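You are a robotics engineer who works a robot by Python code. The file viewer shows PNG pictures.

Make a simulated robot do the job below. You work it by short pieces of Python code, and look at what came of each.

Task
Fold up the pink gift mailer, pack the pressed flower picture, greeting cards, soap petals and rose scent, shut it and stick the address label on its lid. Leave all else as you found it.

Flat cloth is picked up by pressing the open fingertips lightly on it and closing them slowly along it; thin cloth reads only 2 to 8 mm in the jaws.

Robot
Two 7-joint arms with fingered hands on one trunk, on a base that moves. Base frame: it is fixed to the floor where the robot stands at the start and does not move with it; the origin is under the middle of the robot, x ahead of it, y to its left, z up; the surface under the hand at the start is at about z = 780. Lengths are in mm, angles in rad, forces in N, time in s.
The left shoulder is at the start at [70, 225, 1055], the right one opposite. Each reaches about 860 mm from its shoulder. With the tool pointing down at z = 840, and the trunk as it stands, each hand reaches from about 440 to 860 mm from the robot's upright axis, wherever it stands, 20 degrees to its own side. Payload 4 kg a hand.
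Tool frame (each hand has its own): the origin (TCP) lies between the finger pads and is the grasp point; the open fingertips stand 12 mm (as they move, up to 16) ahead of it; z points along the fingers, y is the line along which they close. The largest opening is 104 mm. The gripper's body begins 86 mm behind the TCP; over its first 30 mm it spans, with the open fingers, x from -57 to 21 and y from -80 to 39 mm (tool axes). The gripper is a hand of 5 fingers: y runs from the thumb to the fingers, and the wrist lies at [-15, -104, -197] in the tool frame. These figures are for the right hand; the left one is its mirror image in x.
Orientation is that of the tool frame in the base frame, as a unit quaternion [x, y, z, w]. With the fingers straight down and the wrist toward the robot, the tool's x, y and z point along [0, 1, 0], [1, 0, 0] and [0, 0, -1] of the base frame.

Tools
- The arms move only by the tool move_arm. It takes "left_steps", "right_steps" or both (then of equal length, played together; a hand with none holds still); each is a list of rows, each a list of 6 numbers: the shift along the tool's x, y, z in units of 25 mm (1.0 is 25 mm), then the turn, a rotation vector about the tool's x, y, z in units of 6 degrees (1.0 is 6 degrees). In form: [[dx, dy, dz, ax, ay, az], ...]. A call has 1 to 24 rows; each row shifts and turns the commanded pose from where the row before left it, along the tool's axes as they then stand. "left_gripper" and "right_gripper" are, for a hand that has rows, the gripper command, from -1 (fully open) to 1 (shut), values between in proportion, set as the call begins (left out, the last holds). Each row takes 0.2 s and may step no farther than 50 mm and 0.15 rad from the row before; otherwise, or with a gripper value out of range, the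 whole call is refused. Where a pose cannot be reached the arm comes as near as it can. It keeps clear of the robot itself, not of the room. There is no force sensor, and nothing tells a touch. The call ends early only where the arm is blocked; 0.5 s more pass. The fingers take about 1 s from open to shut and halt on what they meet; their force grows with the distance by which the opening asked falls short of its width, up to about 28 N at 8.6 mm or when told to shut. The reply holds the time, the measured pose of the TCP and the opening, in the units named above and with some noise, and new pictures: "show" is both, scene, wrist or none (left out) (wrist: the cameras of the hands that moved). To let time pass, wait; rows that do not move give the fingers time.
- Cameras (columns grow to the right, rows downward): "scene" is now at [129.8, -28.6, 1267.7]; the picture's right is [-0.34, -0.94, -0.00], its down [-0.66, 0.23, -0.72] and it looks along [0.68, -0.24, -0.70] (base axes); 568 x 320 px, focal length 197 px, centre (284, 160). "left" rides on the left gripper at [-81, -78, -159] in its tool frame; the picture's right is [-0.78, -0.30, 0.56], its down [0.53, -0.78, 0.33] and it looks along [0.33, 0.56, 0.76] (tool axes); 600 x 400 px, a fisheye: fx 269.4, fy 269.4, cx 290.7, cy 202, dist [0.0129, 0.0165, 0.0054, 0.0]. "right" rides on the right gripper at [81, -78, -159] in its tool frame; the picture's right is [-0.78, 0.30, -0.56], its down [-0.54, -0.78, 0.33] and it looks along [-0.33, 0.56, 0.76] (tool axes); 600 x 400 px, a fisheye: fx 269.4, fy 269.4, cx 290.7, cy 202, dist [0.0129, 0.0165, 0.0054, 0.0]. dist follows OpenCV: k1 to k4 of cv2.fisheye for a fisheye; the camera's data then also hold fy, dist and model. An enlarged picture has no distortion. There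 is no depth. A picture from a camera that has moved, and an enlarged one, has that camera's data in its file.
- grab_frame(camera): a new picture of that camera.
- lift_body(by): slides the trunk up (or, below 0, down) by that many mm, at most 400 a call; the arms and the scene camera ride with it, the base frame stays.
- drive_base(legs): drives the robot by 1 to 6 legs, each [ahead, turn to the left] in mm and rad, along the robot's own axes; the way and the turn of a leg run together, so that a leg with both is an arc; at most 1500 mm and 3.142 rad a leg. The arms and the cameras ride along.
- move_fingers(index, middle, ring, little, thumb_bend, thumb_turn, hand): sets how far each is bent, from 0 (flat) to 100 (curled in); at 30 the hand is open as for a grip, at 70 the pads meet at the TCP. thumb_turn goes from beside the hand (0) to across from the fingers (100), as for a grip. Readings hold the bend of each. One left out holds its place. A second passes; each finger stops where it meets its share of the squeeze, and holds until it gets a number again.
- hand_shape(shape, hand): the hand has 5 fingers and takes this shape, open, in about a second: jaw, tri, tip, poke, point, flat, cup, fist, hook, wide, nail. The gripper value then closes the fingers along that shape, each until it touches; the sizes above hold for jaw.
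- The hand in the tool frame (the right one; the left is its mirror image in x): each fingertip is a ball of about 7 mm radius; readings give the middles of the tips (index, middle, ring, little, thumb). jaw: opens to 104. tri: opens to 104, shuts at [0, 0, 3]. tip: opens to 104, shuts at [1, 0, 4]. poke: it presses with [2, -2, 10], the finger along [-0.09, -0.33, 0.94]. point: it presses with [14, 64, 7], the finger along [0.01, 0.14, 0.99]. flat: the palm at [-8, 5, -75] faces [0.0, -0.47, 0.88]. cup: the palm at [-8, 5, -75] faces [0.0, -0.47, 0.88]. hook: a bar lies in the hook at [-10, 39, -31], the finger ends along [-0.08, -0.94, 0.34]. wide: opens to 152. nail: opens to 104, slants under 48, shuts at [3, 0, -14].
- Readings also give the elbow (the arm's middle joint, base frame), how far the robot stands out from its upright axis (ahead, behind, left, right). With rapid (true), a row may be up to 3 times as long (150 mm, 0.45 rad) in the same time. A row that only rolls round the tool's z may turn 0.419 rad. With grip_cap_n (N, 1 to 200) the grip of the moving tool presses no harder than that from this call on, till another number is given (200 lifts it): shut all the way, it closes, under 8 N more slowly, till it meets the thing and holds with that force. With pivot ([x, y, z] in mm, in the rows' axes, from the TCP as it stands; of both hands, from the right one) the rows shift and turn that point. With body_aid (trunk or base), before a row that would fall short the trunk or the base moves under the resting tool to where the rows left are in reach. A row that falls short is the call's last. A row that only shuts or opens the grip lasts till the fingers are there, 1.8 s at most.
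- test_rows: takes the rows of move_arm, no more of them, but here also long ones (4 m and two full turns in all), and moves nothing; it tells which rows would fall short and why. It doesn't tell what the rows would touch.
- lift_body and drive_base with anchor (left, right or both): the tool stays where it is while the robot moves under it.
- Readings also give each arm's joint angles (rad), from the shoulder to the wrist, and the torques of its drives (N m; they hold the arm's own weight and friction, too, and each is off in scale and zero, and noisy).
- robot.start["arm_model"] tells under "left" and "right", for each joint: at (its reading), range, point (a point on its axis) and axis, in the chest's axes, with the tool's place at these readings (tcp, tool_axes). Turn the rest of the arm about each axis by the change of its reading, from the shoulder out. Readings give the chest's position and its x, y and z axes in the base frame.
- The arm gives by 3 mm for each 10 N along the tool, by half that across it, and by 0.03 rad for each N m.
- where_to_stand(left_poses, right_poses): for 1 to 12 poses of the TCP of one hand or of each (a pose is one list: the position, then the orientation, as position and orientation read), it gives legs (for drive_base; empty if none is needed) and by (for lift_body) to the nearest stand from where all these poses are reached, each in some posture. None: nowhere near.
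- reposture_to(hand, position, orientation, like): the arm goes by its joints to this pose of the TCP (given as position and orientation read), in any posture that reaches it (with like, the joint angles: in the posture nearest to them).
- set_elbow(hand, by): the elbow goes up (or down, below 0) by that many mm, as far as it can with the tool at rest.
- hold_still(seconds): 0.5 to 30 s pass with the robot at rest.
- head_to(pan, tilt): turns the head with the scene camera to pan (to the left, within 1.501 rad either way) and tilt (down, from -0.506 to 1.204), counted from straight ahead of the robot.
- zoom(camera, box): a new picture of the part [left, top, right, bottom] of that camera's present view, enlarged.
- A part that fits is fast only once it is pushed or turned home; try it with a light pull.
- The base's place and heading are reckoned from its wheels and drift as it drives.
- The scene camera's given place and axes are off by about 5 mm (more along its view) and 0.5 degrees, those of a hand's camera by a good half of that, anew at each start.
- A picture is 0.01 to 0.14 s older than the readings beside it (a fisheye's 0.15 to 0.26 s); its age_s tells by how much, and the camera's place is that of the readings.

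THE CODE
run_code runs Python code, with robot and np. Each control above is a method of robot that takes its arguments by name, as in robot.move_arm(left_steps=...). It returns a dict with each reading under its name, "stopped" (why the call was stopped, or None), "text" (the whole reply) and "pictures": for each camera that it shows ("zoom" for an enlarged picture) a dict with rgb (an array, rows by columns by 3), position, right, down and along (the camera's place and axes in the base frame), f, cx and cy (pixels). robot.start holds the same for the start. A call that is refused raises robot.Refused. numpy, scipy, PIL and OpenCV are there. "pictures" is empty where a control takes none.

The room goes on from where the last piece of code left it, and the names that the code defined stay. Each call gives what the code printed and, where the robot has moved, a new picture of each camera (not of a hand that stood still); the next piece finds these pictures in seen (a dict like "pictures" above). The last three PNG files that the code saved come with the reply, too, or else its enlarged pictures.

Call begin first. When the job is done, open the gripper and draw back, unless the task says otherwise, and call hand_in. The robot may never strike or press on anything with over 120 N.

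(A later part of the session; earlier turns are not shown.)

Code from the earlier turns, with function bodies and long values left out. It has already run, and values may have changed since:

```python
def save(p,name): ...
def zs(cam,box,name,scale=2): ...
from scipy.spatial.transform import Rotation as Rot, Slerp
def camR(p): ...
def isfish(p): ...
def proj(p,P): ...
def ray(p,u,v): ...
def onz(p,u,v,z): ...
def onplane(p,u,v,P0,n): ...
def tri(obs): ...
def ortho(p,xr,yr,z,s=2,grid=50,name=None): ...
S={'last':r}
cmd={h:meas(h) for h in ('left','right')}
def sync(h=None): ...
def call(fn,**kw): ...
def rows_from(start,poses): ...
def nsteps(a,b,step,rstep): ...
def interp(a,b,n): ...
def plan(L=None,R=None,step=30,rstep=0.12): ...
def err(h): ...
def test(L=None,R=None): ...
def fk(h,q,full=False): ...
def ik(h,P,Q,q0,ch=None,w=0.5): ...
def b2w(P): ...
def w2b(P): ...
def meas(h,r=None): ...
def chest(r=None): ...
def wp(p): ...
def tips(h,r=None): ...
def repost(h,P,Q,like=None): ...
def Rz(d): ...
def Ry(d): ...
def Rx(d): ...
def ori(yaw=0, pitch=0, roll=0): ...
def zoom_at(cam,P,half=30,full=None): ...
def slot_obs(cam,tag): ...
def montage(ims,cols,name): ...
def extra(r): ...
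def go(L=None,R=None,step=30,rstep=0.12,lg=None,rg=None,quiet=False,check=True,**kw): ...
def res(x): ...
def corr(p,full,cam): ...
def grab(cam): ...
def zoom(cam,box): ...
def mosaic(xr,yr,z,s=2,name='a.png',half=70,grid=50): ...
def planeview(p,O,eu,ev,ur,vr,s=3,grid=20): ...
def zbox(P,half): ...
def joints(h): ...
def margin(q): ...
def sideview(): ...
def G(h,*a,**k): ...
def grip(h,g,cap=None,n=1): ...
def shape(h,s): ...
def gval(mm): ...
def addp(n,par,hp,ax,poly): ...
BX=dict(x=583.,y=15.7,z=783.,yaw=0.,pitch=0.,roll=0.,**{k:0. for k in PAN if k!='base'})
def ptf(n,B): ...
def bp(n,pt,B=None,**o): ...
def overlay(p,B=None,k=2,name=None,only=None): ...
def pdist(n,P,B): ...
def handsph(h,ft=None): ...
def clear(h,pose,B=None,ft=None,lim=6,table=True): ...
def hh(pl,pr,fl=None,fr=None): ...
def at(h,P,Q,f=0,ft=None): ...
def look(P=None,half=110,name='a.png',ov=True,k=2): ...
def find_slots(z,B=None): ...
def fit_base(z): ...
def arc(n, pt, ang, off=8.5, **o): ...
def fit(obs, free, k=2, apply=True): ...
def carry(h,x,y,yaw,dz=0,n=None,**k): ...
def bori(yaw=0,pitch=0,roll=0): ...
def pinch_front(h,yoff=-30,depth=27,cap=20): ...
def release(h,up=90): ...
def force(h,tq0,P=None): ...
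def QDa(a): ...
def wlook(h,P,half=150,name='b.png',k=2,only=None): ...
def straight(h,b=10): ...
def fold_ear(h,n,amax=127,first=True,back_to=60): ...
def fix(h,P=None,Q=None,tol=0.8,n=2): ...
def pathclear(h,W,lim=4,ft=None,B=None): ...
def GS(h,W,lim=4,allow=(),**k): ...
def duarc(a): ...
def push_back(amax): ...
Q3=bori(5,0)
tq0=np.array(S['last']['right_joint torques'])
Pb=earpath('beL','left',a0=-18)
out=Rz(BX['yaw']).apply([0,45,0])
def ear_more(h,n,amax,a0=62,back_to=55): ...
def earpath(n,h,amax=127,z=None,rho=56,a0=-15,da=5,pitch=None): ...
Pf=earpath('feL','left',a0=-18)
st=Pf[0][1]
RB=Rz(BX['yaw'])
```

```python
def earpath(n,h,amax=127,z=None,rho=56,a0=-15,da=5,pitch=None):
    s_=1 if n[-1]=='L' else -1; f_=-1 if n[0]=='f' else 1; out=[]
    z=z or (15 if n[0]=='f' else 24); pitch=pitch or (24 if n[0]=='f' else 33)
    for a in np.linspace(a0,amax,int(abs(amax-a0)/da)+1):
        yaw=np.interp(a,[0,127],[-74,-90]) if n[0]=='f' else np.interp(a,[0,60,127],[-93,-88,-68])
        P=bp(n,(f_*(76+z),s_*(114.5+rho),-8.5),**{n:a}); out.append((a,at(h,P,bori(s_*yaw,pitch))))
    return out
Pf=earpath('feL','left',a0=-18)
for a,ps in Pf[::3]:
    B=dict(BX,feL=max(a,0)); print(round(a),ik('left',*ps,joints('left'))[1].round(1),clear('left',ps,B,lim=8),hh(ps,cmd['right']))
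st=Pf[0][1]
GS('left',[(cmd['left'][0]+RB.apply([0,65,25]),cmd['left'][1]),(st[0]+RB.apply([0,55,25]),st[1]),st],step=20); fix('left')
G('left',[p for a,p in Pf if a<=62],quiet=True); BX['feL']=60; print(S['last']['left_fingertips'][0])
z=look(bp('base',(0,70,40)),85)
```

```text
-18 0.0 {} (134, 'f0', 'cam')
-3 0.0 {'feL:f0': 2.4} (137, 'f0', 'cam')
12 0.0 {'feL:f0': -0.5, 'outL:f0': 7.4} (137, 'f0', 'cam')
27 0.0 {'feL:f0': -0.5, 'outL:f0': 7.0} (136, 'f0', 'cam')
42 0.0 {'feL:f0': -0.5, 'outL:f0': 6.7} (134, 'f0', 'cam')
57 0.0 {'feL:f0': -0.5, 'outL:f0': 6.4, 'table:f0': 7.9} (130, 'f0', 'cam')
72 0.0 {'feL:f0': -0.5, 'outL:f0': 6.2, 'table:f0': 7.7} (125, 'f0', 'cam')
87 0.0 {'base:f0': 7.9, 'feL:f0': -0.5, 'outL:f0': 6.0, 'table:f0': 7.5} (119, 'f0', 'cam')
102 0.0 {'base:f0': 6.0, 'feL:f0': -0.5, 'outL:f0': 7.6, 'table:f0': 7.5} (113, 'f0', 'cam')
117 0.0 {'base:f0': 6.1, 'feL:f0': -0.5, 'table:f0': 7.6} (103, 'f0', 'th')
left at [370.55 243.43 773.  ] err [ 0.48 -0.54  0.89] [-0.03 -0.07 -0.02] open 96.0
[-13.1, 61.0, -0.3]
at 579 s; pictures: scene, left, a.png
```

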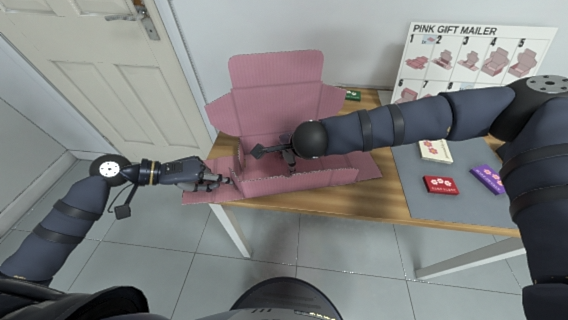

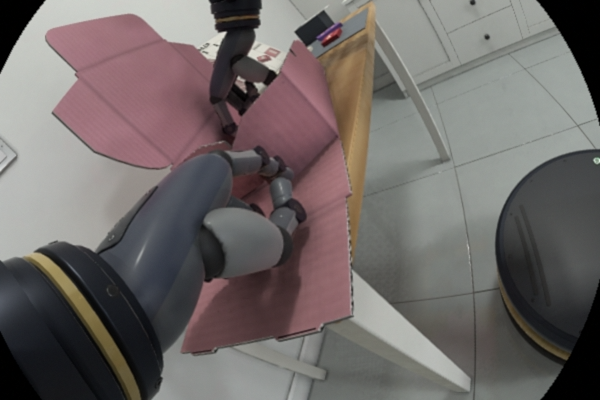

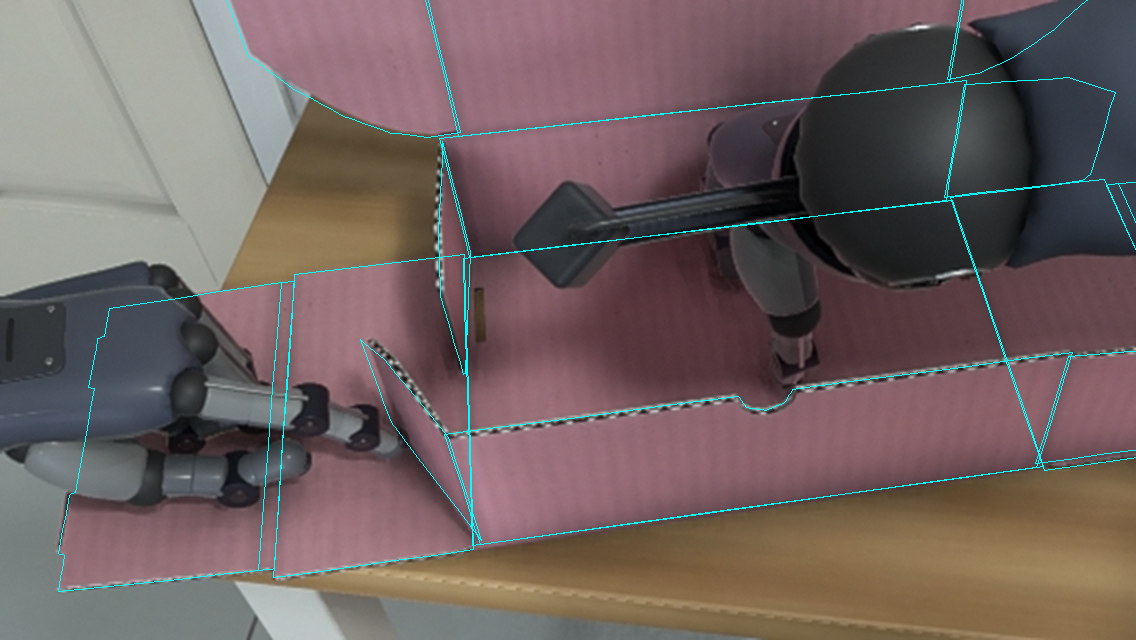

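```python
ear_more('left','feL',121)
BX['feL']=86
G('left',(cmd['left'][0]+RB.apply([0,60,60]),cmd['left'][1]),step=20)
z=look(bp('base',(0,70,40)),70); zl=wlook('left',bp('base',(0,115,40)),120,'b.png')
```

```text
left at [426.45 307.82 829.3 ] err [-0.34 -1.58 -2.27] [ 0.18 -0.16  0.03] open 96.0
at 587 s; pictures: scene, left, a.png, b.png
```

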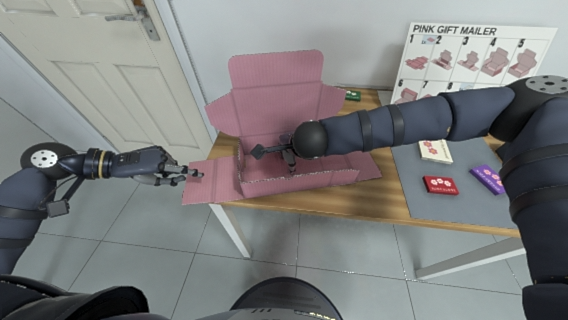

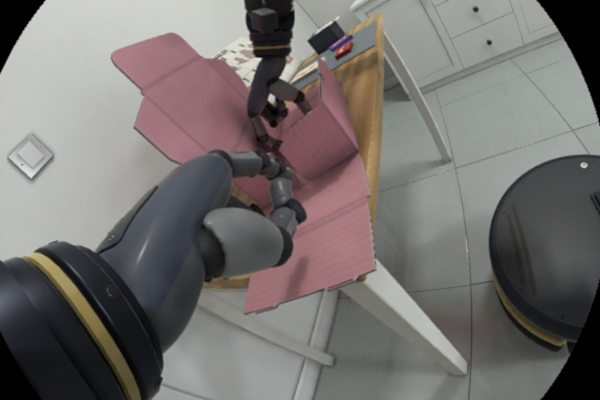

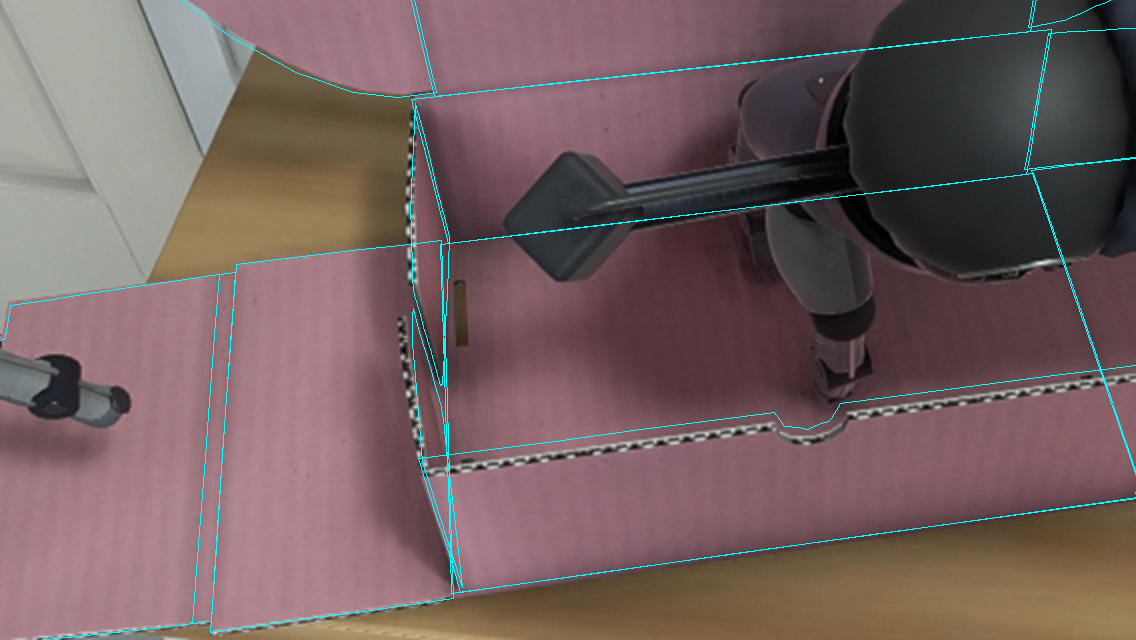

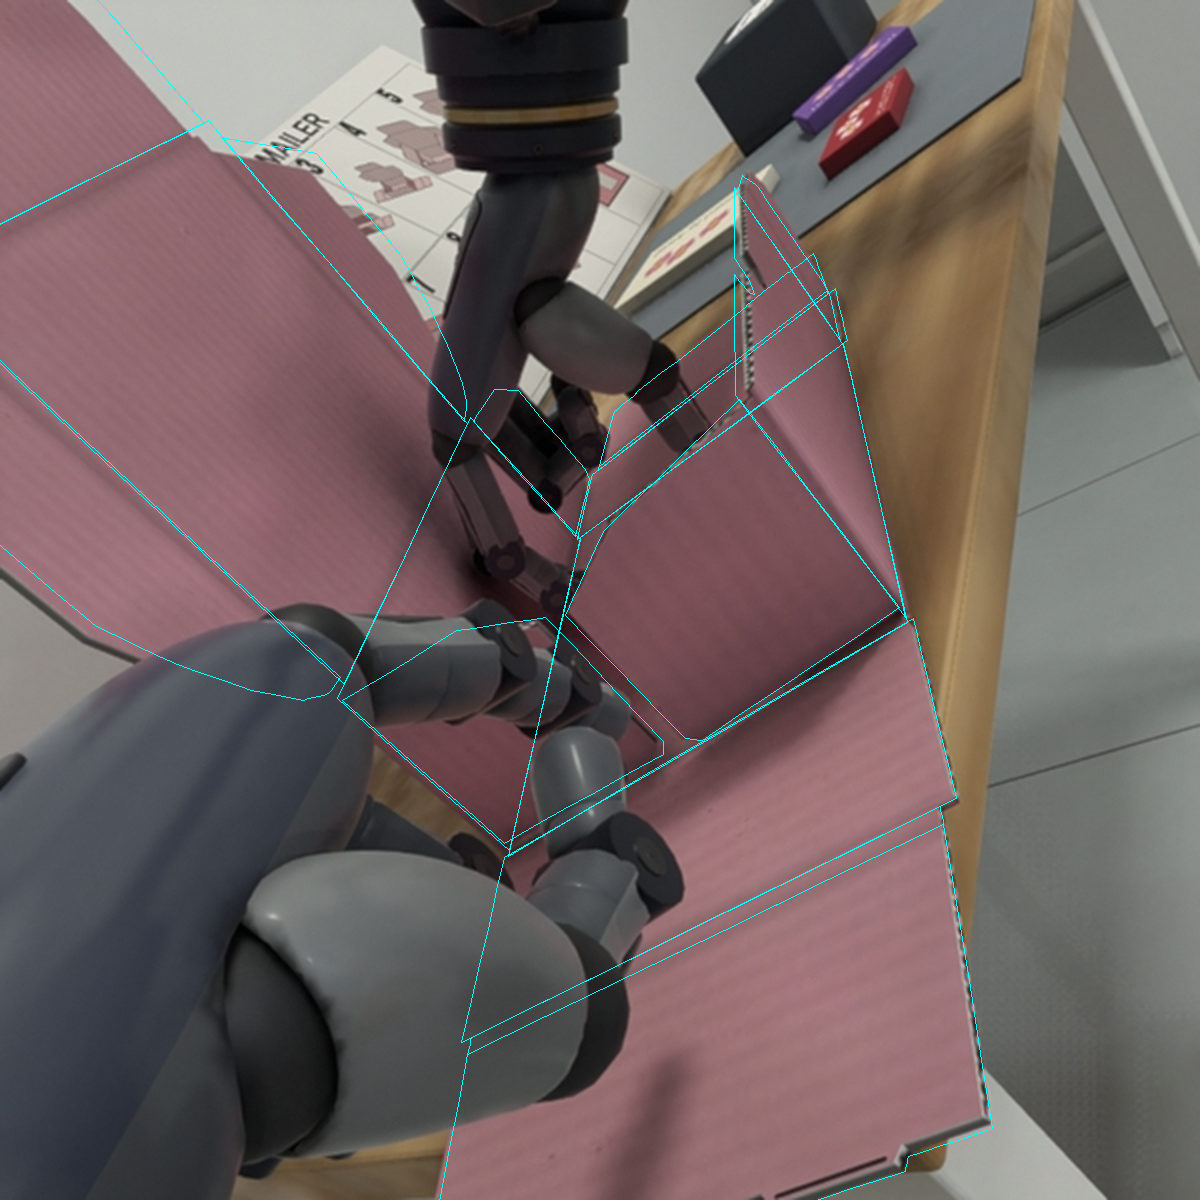

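```python
BX.update(feL=83,front=88)
z=zbox(bp('lid',(230,0)),110); zl=wlook('left',bp('duL',(240,150)),110,'b.png'); overlay(z,name='a.png')
shape('left','tri')
Pd=bp('duL',(252,150,-0.75)); Qd=bori(BX['duL'],0,-20)
print(Pd,Qd.as_matrix().T, ik('left',Pd,Qd,joints('left')))
grip('left',gval(36))
print(clear('left',(Pd,Qd),lim=20),hh((Pd,Qd),cmd['right']))
```

```text
[554.5  218.15 958.86] [[-0.41  0.85 -0.34]
 [ 0.9   0.43  0.  ]
 [ 0.15 -0.31 -0.94]] (array([-0.81,  2.09,  1.  ,  2.27,  1.22, -1.16,  1.84]), np.float64(0.008228209851289688))
left opening 34.8 {}
{'duL:f2': 10.1, 'duL:th': 17.7, 'duL:f0': 17.1, 'duL:f1': 16.6} (100, 'th', 'cam')
at 591 s; pictures: scene, left, b.png, a.png
```

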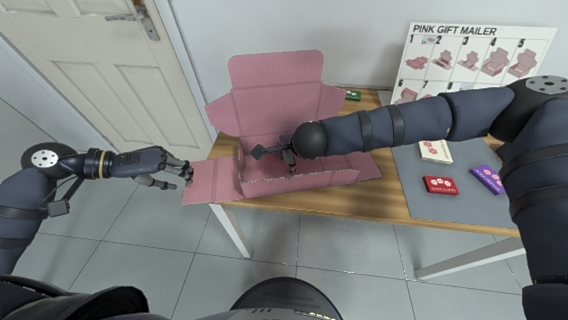

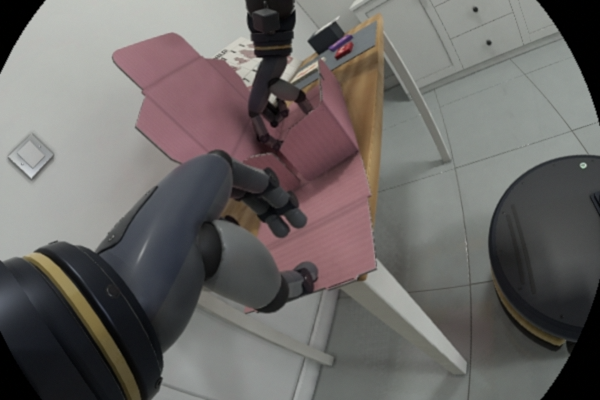

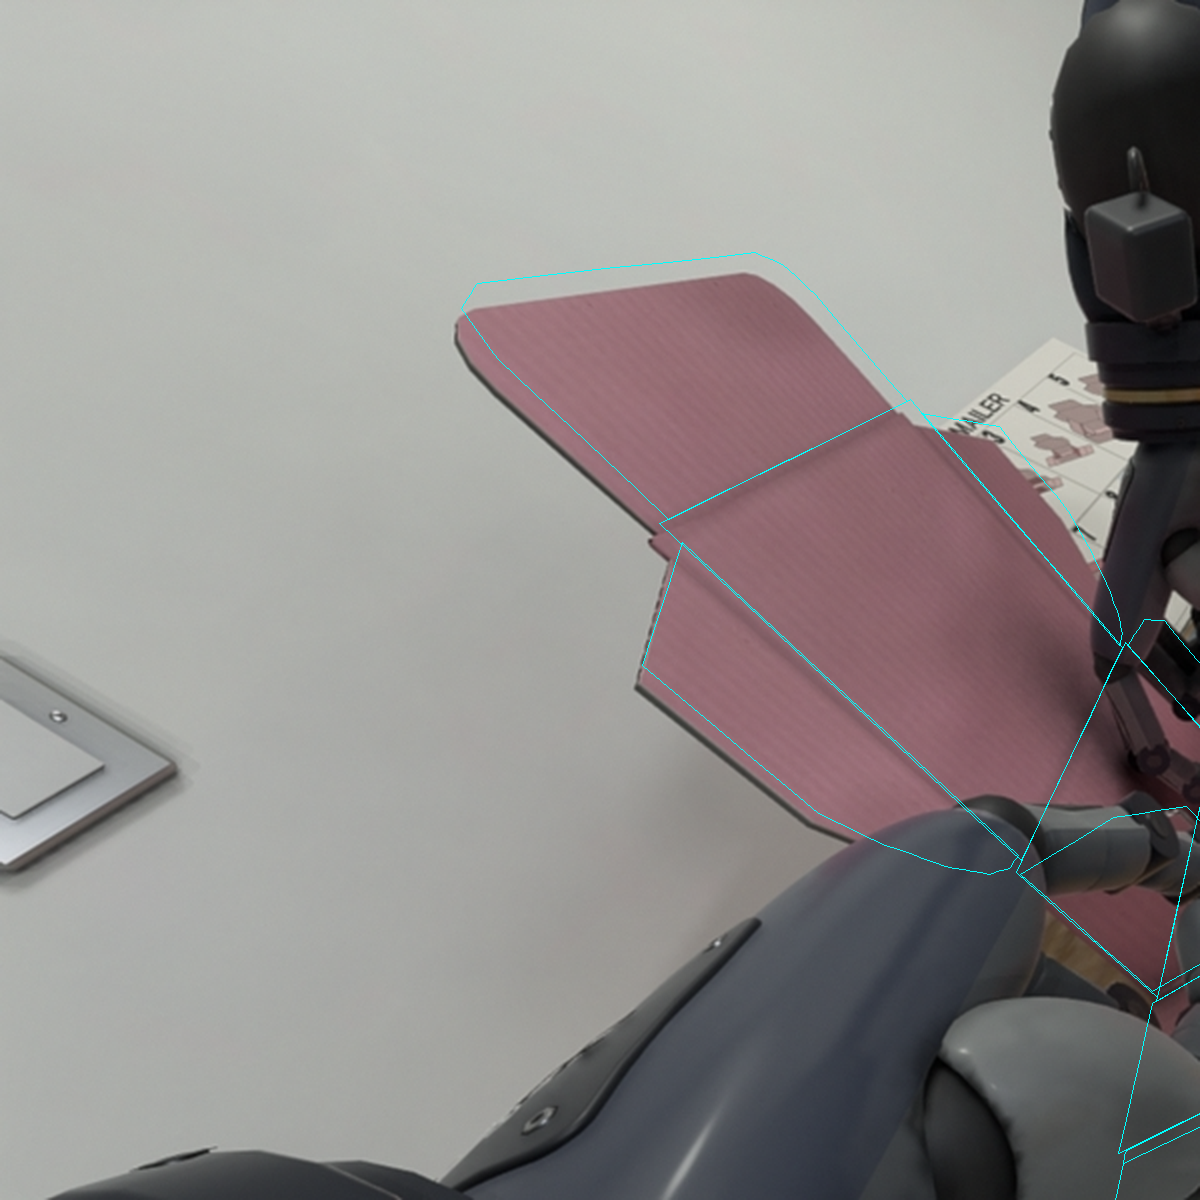

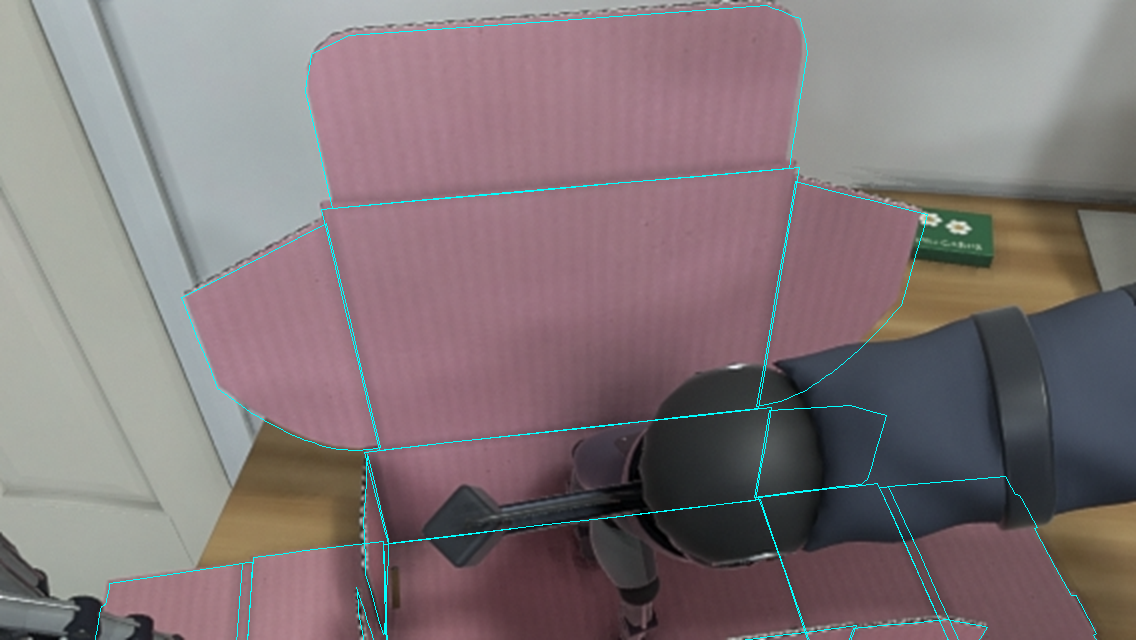

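```python
fit([(zl,'lid',(304,107.5),(652,540)),(zl,'lid',(304,-107.5),(901,412)),(zl,'duL',(274,176),(639,685)),(zl,'duL',(220,176),(810,823)),(z,'lid',(304,107.5),(323,204)),(z,'lid',(304,-107.5),(799,163)),(z,'duL',(274,176),(184,294)),(z,'back',(154,115.5),(366,453))],['back','lid','duL'])
print(joints('left'))
Pd=bp('duL',(255,150,-0.75)); Qd=bori(BX['duL'],0,-20); up=-Qd.as_matrix()[:,2]
GS('left',[([430,330,960],bori(-40,10,-10)),(Pd+up*70,Qd)],step=25); fix('left'); print(joints('left'))
GS('left',(Pd+up*3,Qd),step=10); fix('left')
zl=wlook('left',Pd,90,'b.png')
```

```text
{'back': 85.3, 'lid': 5.5, 'duL': 10.6} res [-1. -2.  3. -2. -5. -7. -0.  1. -2. -2. -3. -2. -1. -3. -1. -8.]
[-0.39  0.94  0.52  2.1   1.95 -1.26 -0.99]
left at [ 547.59  241.33 1028.6 ] err [-1.72  0.27  1.2 ] [ 0.06 -0.04 -0.14] open 35.8
[-0.55  2.08  0.92  2.2   1.46 -1.18  1.66]
left at [556.7  219.44 962.1 ] err [-2.72 -1.05 -2.35] [ 0.02 -0.15 -0.13] open 35.8
at 599 s; pictures: scene, left, b.png
```

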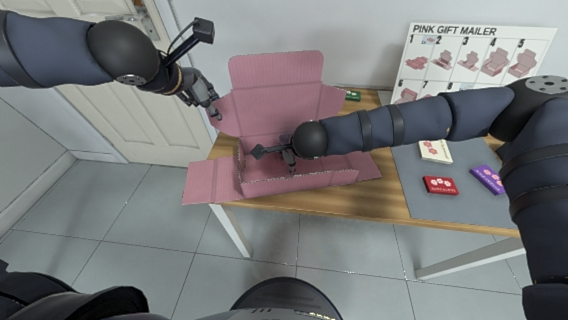

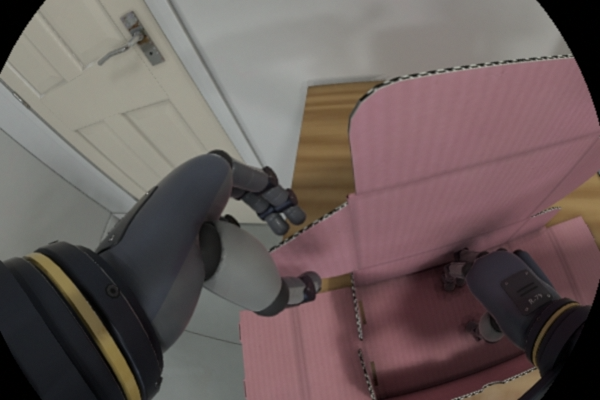

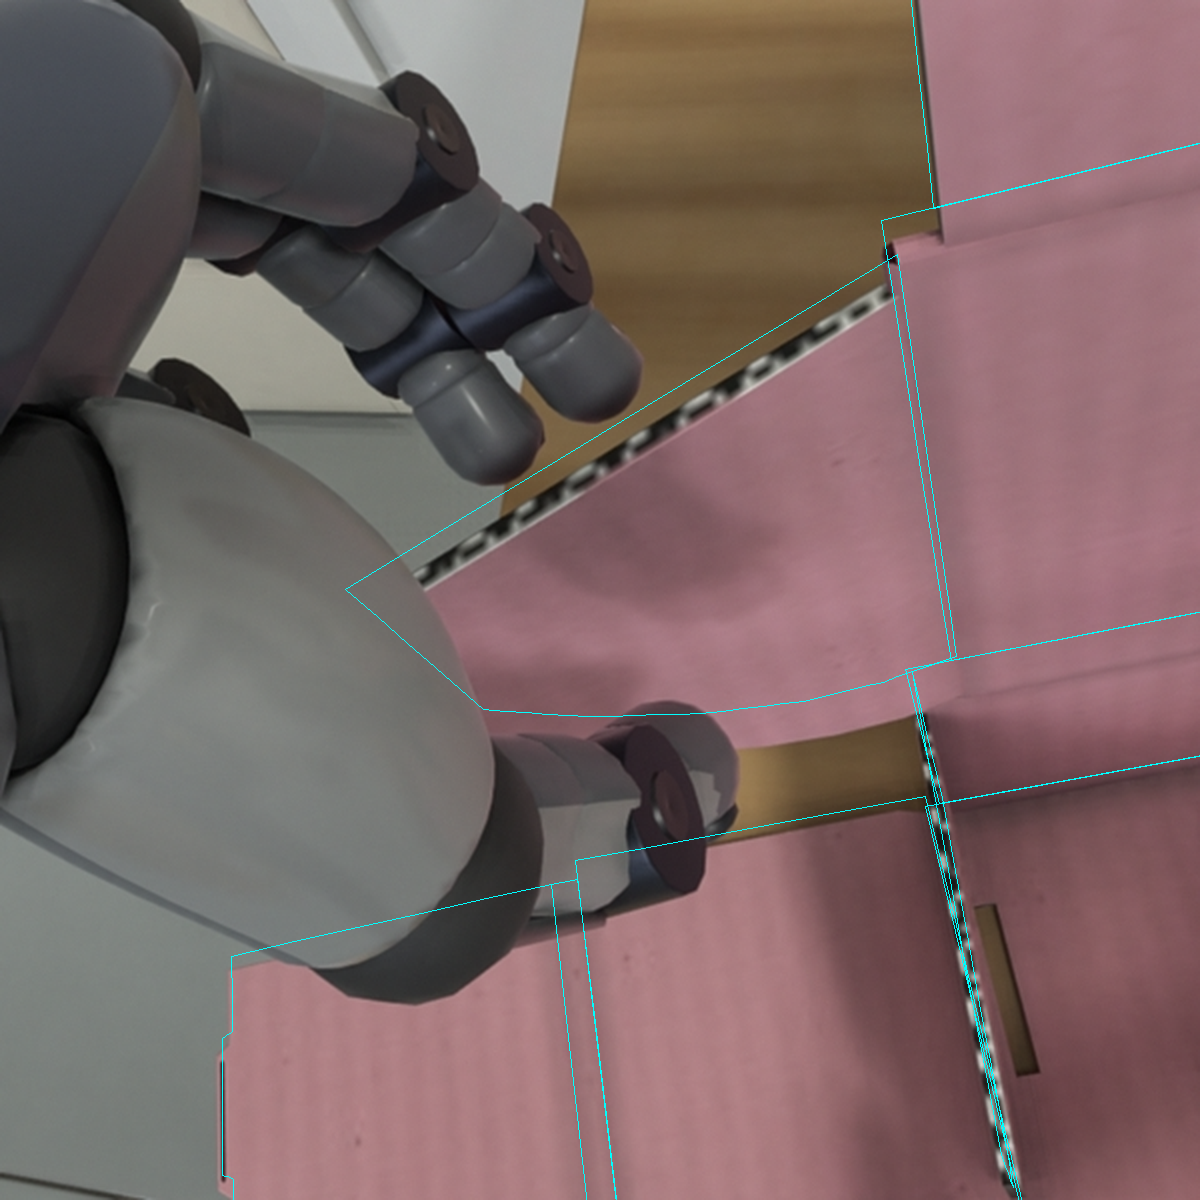

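```python
fit([(zl,'lid',(304,107.5),(888,243-8)),(zl,'back',(154,115.5),(918,712-10)),(zl,'duL',(283,149),(545,512-8)),(z,'lid',(304,107.5),(323,204)),(z,'lid',(304,-107.5),(799,163)),(z,'duL',(274,176),(184,294)),(z,'back',(154,115.5),(366,453))],['back','lid','duL'])
Pd=bp('duL',(255,150,-0.75)); Qd=bori(BX['duL'],0,-20); print(Pd)
G('left',(Pd+up*3,Qd)); fix('left')
grip('left',gval(12)); grip('left',1,cap=15)
def hinge_path(n,pose,a0,a1,da=3,B=None):
    B=B or BX; R0,t0=ptf(n,dict(B,**{n:a0})); out=[]
    for a in np.linspace(a0,a1,int(abs(a1-a0)/da)+2)[1:]:
        R1,t1=ptf(n,dict(B,**{n:a})); D=R1@R0.T; out.append((D@(pose[0]-t0)+t1,Rot.from_matrix(D)*pose[1]))
    return out
G('left',hinge_path('duL',cmd['left'],BX['duL'],-14)); call('hold_still',seconds=0.5)
G('left',hinge_path('duL',cmd['left'],-14,-6))
grip('left',gval(12)); grip('left',gval(34)); BX['duL']=-4
call('hold_still',seconds=1)
zl=wlook('left',Pd+[0,-40,-30],130,'b.png'); z=look(bp('lid',(230,0)),110)
```

```text
{'back': 89.8, 'lid': -0.5, 'duL': 12.8} res [-2.  2. -4.  1.  3. -2. -2. -0. -2. -1. -1.  3. -1. -0.]
[555.03 217.9  962.1 ]
left at [553.57 219.35 965.9 ] err [-1.01  0.53  0.98] [0.12 0.02 0.12] open 35.8
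left opening 11.3 {}
left opening 9.4 {}
left at [573.02 224.1  965.3 ] err [-1.58  0.28  0.63] [-0.15 -0.16  0.04] open 7.1
left at [567.4  222.46 965.8 ] err [-1.01 -0.86  1.06] [-0.35 -0.18 -0.21] open 6.8
left opening 10.9 {}
left opening 34.5 {}
at 610 s; pictures: scene, left, b.png, a.png
```

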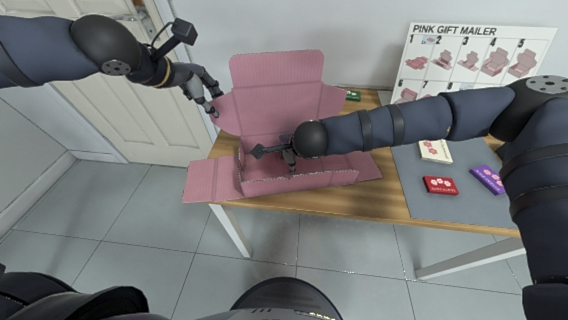

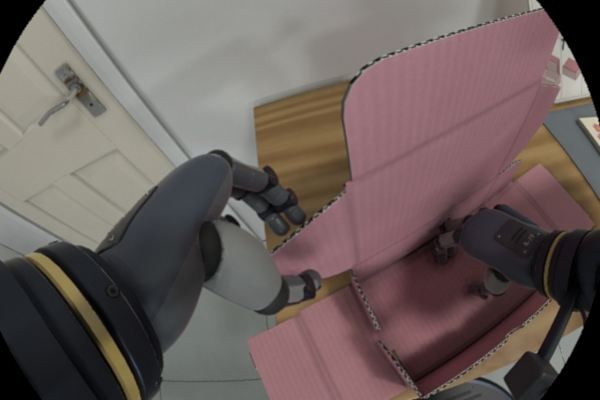

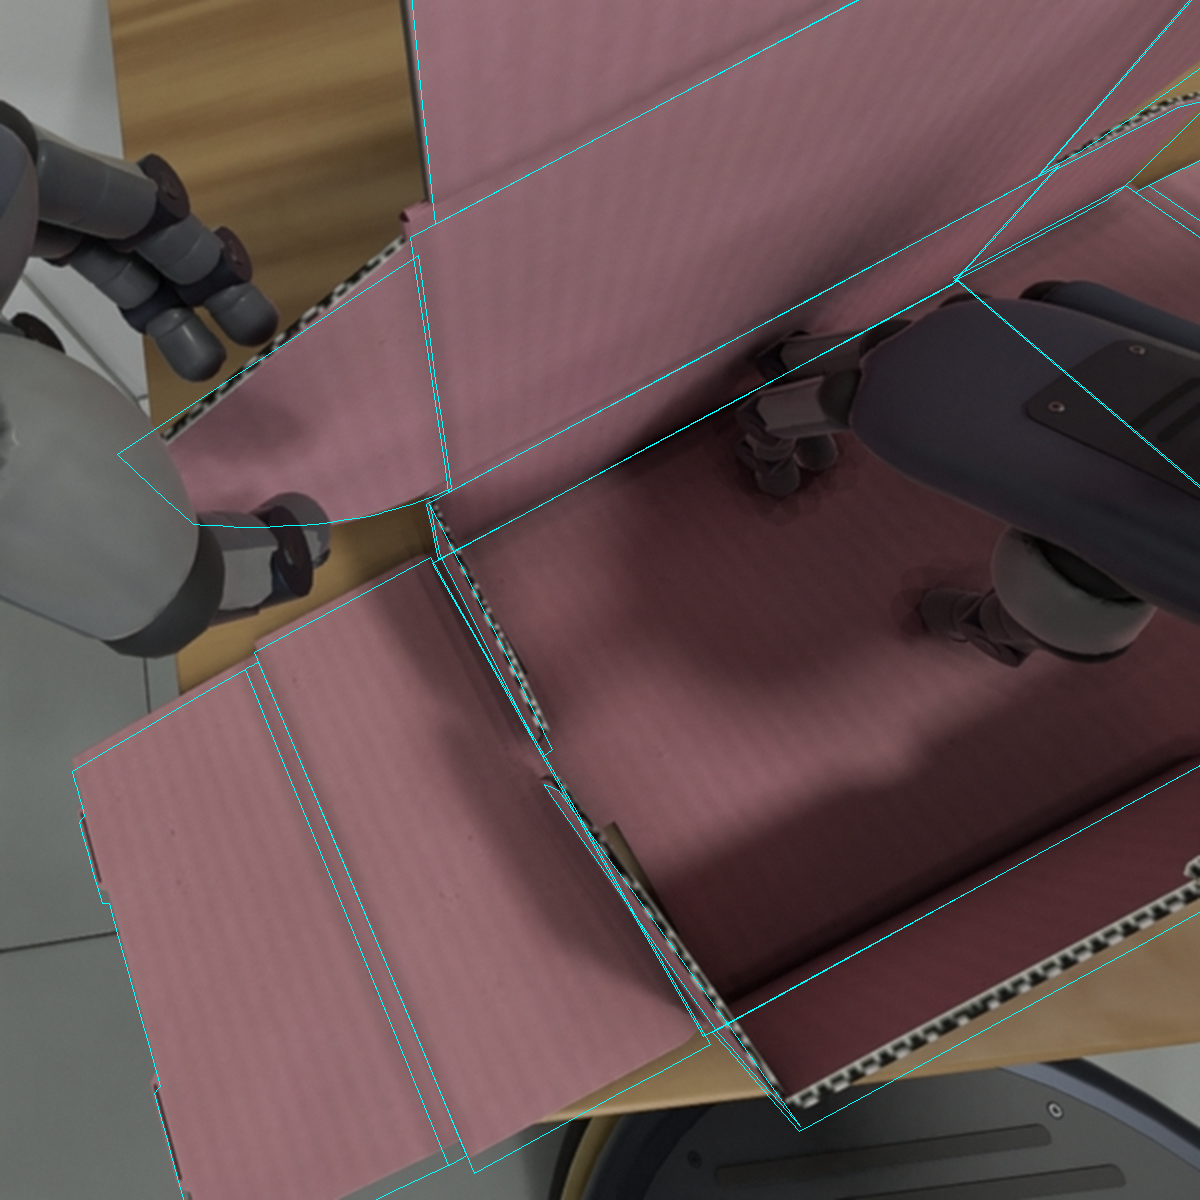

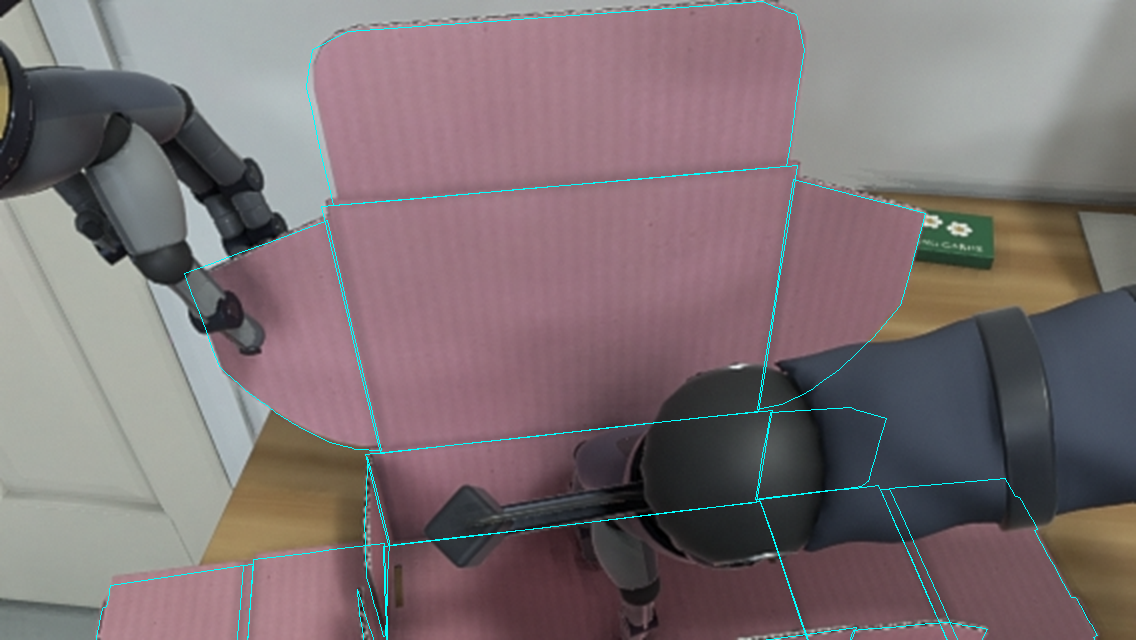

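```python
BX.update(duL=1,lid=-1.5)
Pd=bp('duL',(255,150,-0.75)); Qd=bori(BX['duL'],0,-20)
G('left',(Pd+up*3,Qd)); fix('left')
grip('left',gval(10)); grip('left',1,cap=20,n=3)
G('left',hinge_path('duL',cmd['left'],1,-27)); call('hold_still',seconds=0.5)
G('left',hinge_path('duL',cmd['left'],-27,-12))
grip('left',gval(12)); grip('left',gval(34)); BX['duL']=-8
G('left',(cmd['left'][0]+up*60,cmd['left'][1]),step=15)
call('hold_still',seconds=1)
z=zbox(bp('base',(40,0,100)),130)
zl=wlook('left',Pd+[0,-40,-30],130,'b.png'); overlay(z,name='a.png');
```

```text
left at [565.99 221.94 965.  ] err [ 1.4  -0.63  0.23] [-0.32 -0.52  0.21] open 34.7
left opening 9.6 {}
left opening 0.1 {}
left at [585.64 223.05 963.3 ] err [-0.47 -0.25 -0.85] [0.23 0.2  0.3 ] open 0.1
left at [574.91 223.3  962.9 ] err [ 0.38 -0.93 -1.58] [-0.02  0.21  0.24] open 0.1
left opening 11.4 {}
left opening 33.0 {}
left at [ 564.43  241.62 1023.3 ] err [-1.04 -1.02  2.44] [-0.02  0.21  0.24] open 33.4
at 625 s; pictures: scene, left, b.png, a.png
```

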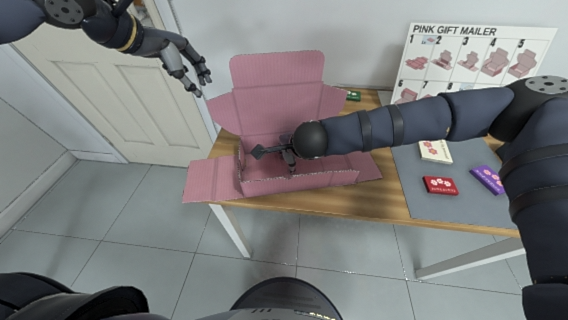

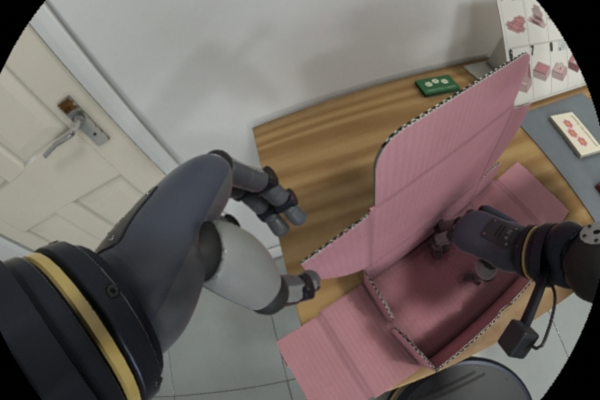

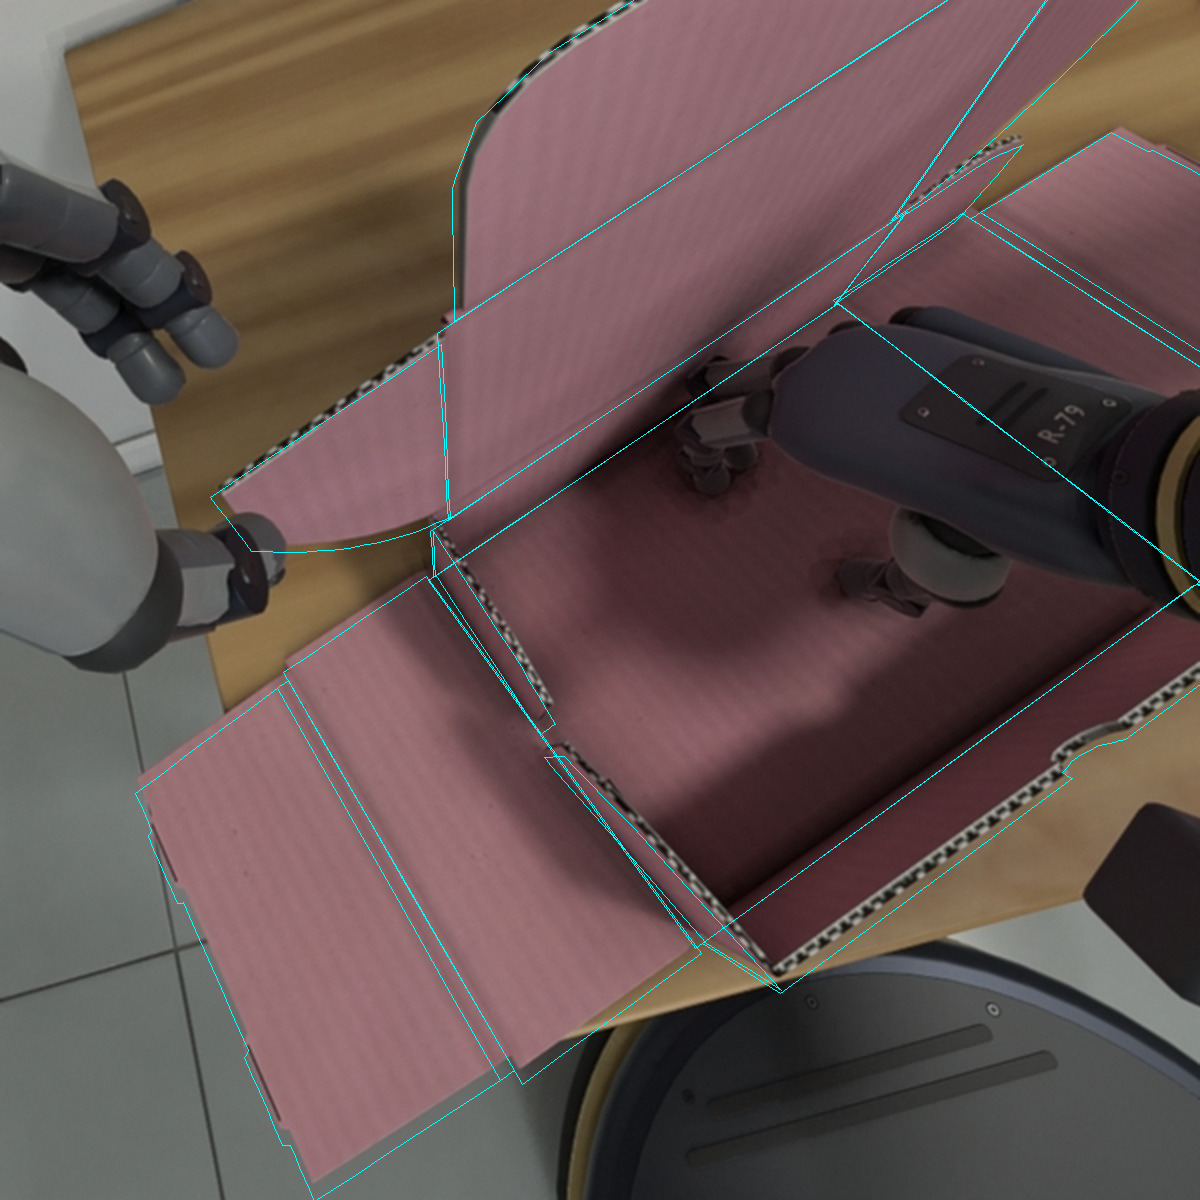

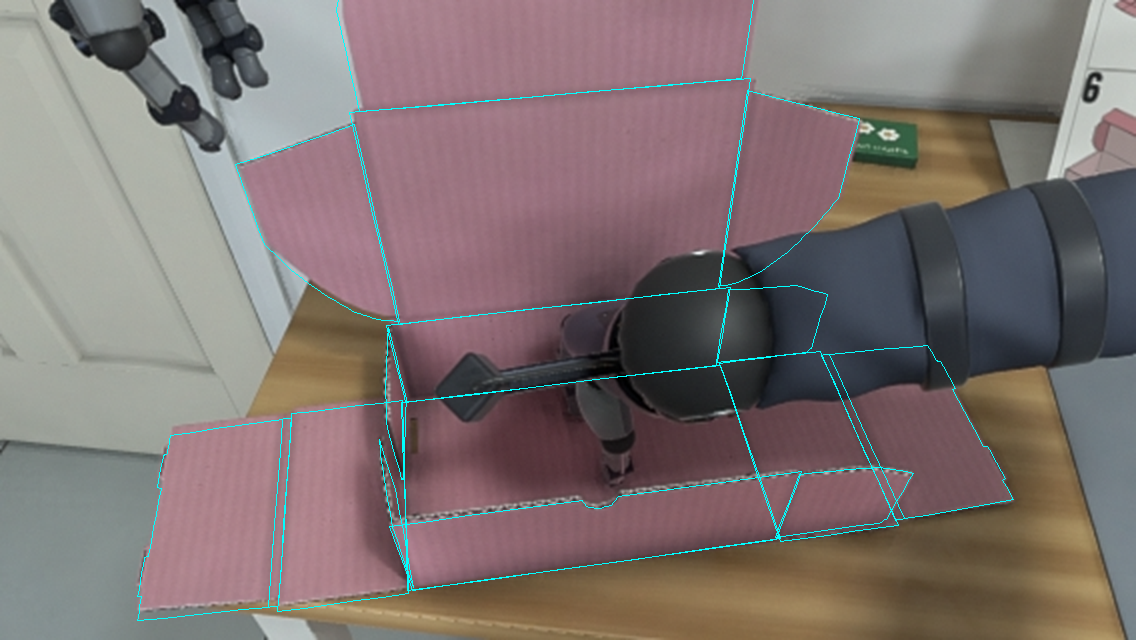

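```python
BX.update(duL=-5)
GS('left',([480,330,1000],bori(-30,0,0)),step=25)
G('right',[(bp('base',(12,-20,14)),Q3),(bp('base',(-2,-20,25)),Q3)],step=5)
GS('right',[(bp('base',(-5,-20,125)),Q3),(bp('base',(-30,-260,135)),bori(40,10))],step=20)
z=zbox(bp('base',(40,0,80)),130); fit_base(z); overlay(z,name='a.png');
```

```text
left at [ 481.71  329.75 1000.8 ] err [ 1.71 -0.25  0.8 ] [-0.16 -0.01  0.01] open 33.4
right at [531.08  36.71 810.5 ] err [-1.39  0.65  2.5 ] [-0.13 -0.32  0.15] open 47.6
right at [ 568.49 -200.87  919.9 ] err [-1.5   1.76  1.9 ] [-0.15 -0.27  0.07] open 47.5
base [532.54  56.2   14.72] 2 slots, res 0.3
at 632 s; pictures: scene, right, left, a.png
```

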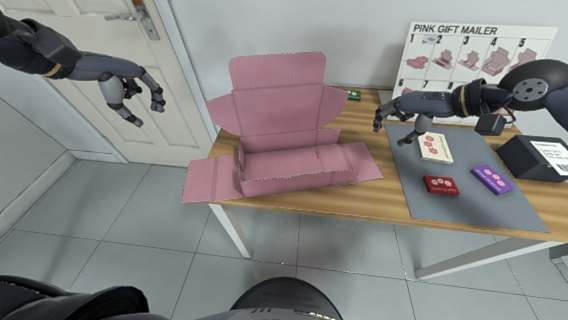

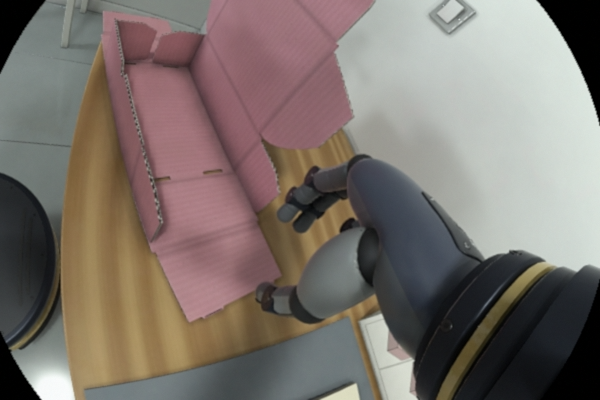

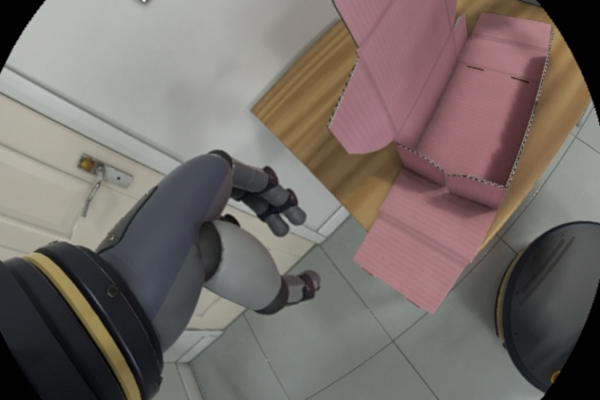

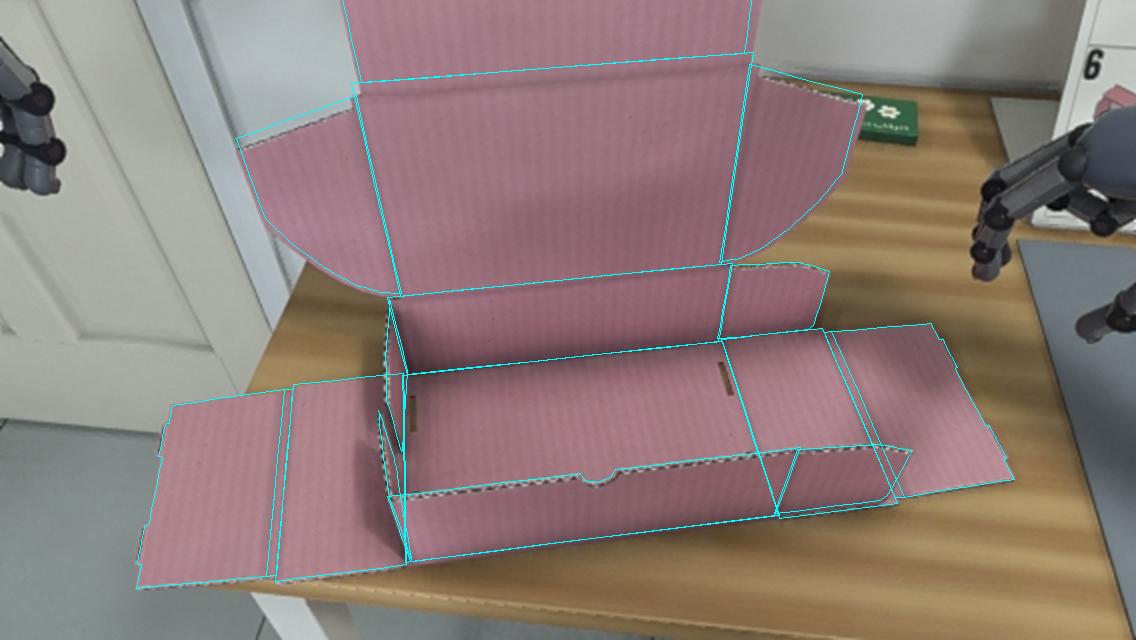

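```python
BX.update(back=91.5,lid=0,front=87.5); RB=Rz(BX['yaw'])
def prop_in(h,y,yaw=5,xe=15,press=5):
    s_=1 if h=='right' else -1; Q=bori(s_*yaw,0)
    GS(h,[(bp('base',(-40,y,130)),Q)],g=gval(46),step=25); fix(h)
    GS(h,[(bp('base',(-8,y,105)),Q),(bp('base',(-6,y,18)),Q)],step=12); fix(h)
    tq=np.array(S['last'][h+'_joint torques'])
    G(h,[(bp('base',(0,y,10)),Q),(bp('base',(xe,y,10)),Q),(bp('base',(xe,y,press)),Q)],step=3); print('force',force(h,tq)); return Q
def prop_out(h,y,Q):
    G(h,[(bp('base',(12,y,14)),Q),(bp('base',(-2,y,25)),Q)],step=5)
    GS(h,[(bp('base',(-5,y,125)),Q)],step=20)
shape('right','point')
QP=prop_in('left',22)
BX.update(back=89.5,lid=0); print(S['last']['right_fingertips'][0])
for n in ('beR','feR'):
  for a,ps in earpath(n,'right',a0=-18)[::4]:
    B=dict(BX,**{n:max(a,0)})
    if n=='feR': B['beR']=86
    print(n,round(a),ik('right',*ps,joints('right'))[1].round(1),clear('right',ps,B,lim=6),hh(cmd['left'],ps))
z=look(bp('base',(40,0,80)),130)
```

```text
chunk 0 of 12 left hand would fall short: row 11, 12 (row 11: joint 1, 2 at its end (1 is at the shoulder); short by 4.0 mm and 0.0 rad; another posture of the arm reaches the last pose; with body_aid the robot looks for a place from which the rows are in reach)
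left fingertips at the last pose, as now bent (base frame): [[697.0, 269.0, 909.0], [701.0, 286.0, 909.0], [675.0, 309.0, 968.0], [677.0, 319.0, 975.0], [651.0, 290.0, 910.0]]
Traceback (most recent call last):
  File "code74", line 5, in prop_in
    GS(h,[(bp('base',(-40,y,130)),Q)],g=gval(46),step=25); fix(h)
    ~~^^^^^^^^^^^^^^^^^^^^^^^^^^^^^^^^^^^^^^^^^^^^^^^^^^^
  File "code59", line 20, in GS
    return G(h,W,**k)
  File "code19", line 13, in G
    return go(**{'L' if h=='left' else 'R':a[0]},**k)
  File "code12", line 12, in go
    print('chunk',i,'of',n,t[:900]); raise RuntimeError('out of reach')
                                     ^^^^^^^^^^^^^^^^^^^^^^^^^^^^^^^^^^
RuntimeError: out of reach
at 634 s; pictures: scene, right
```

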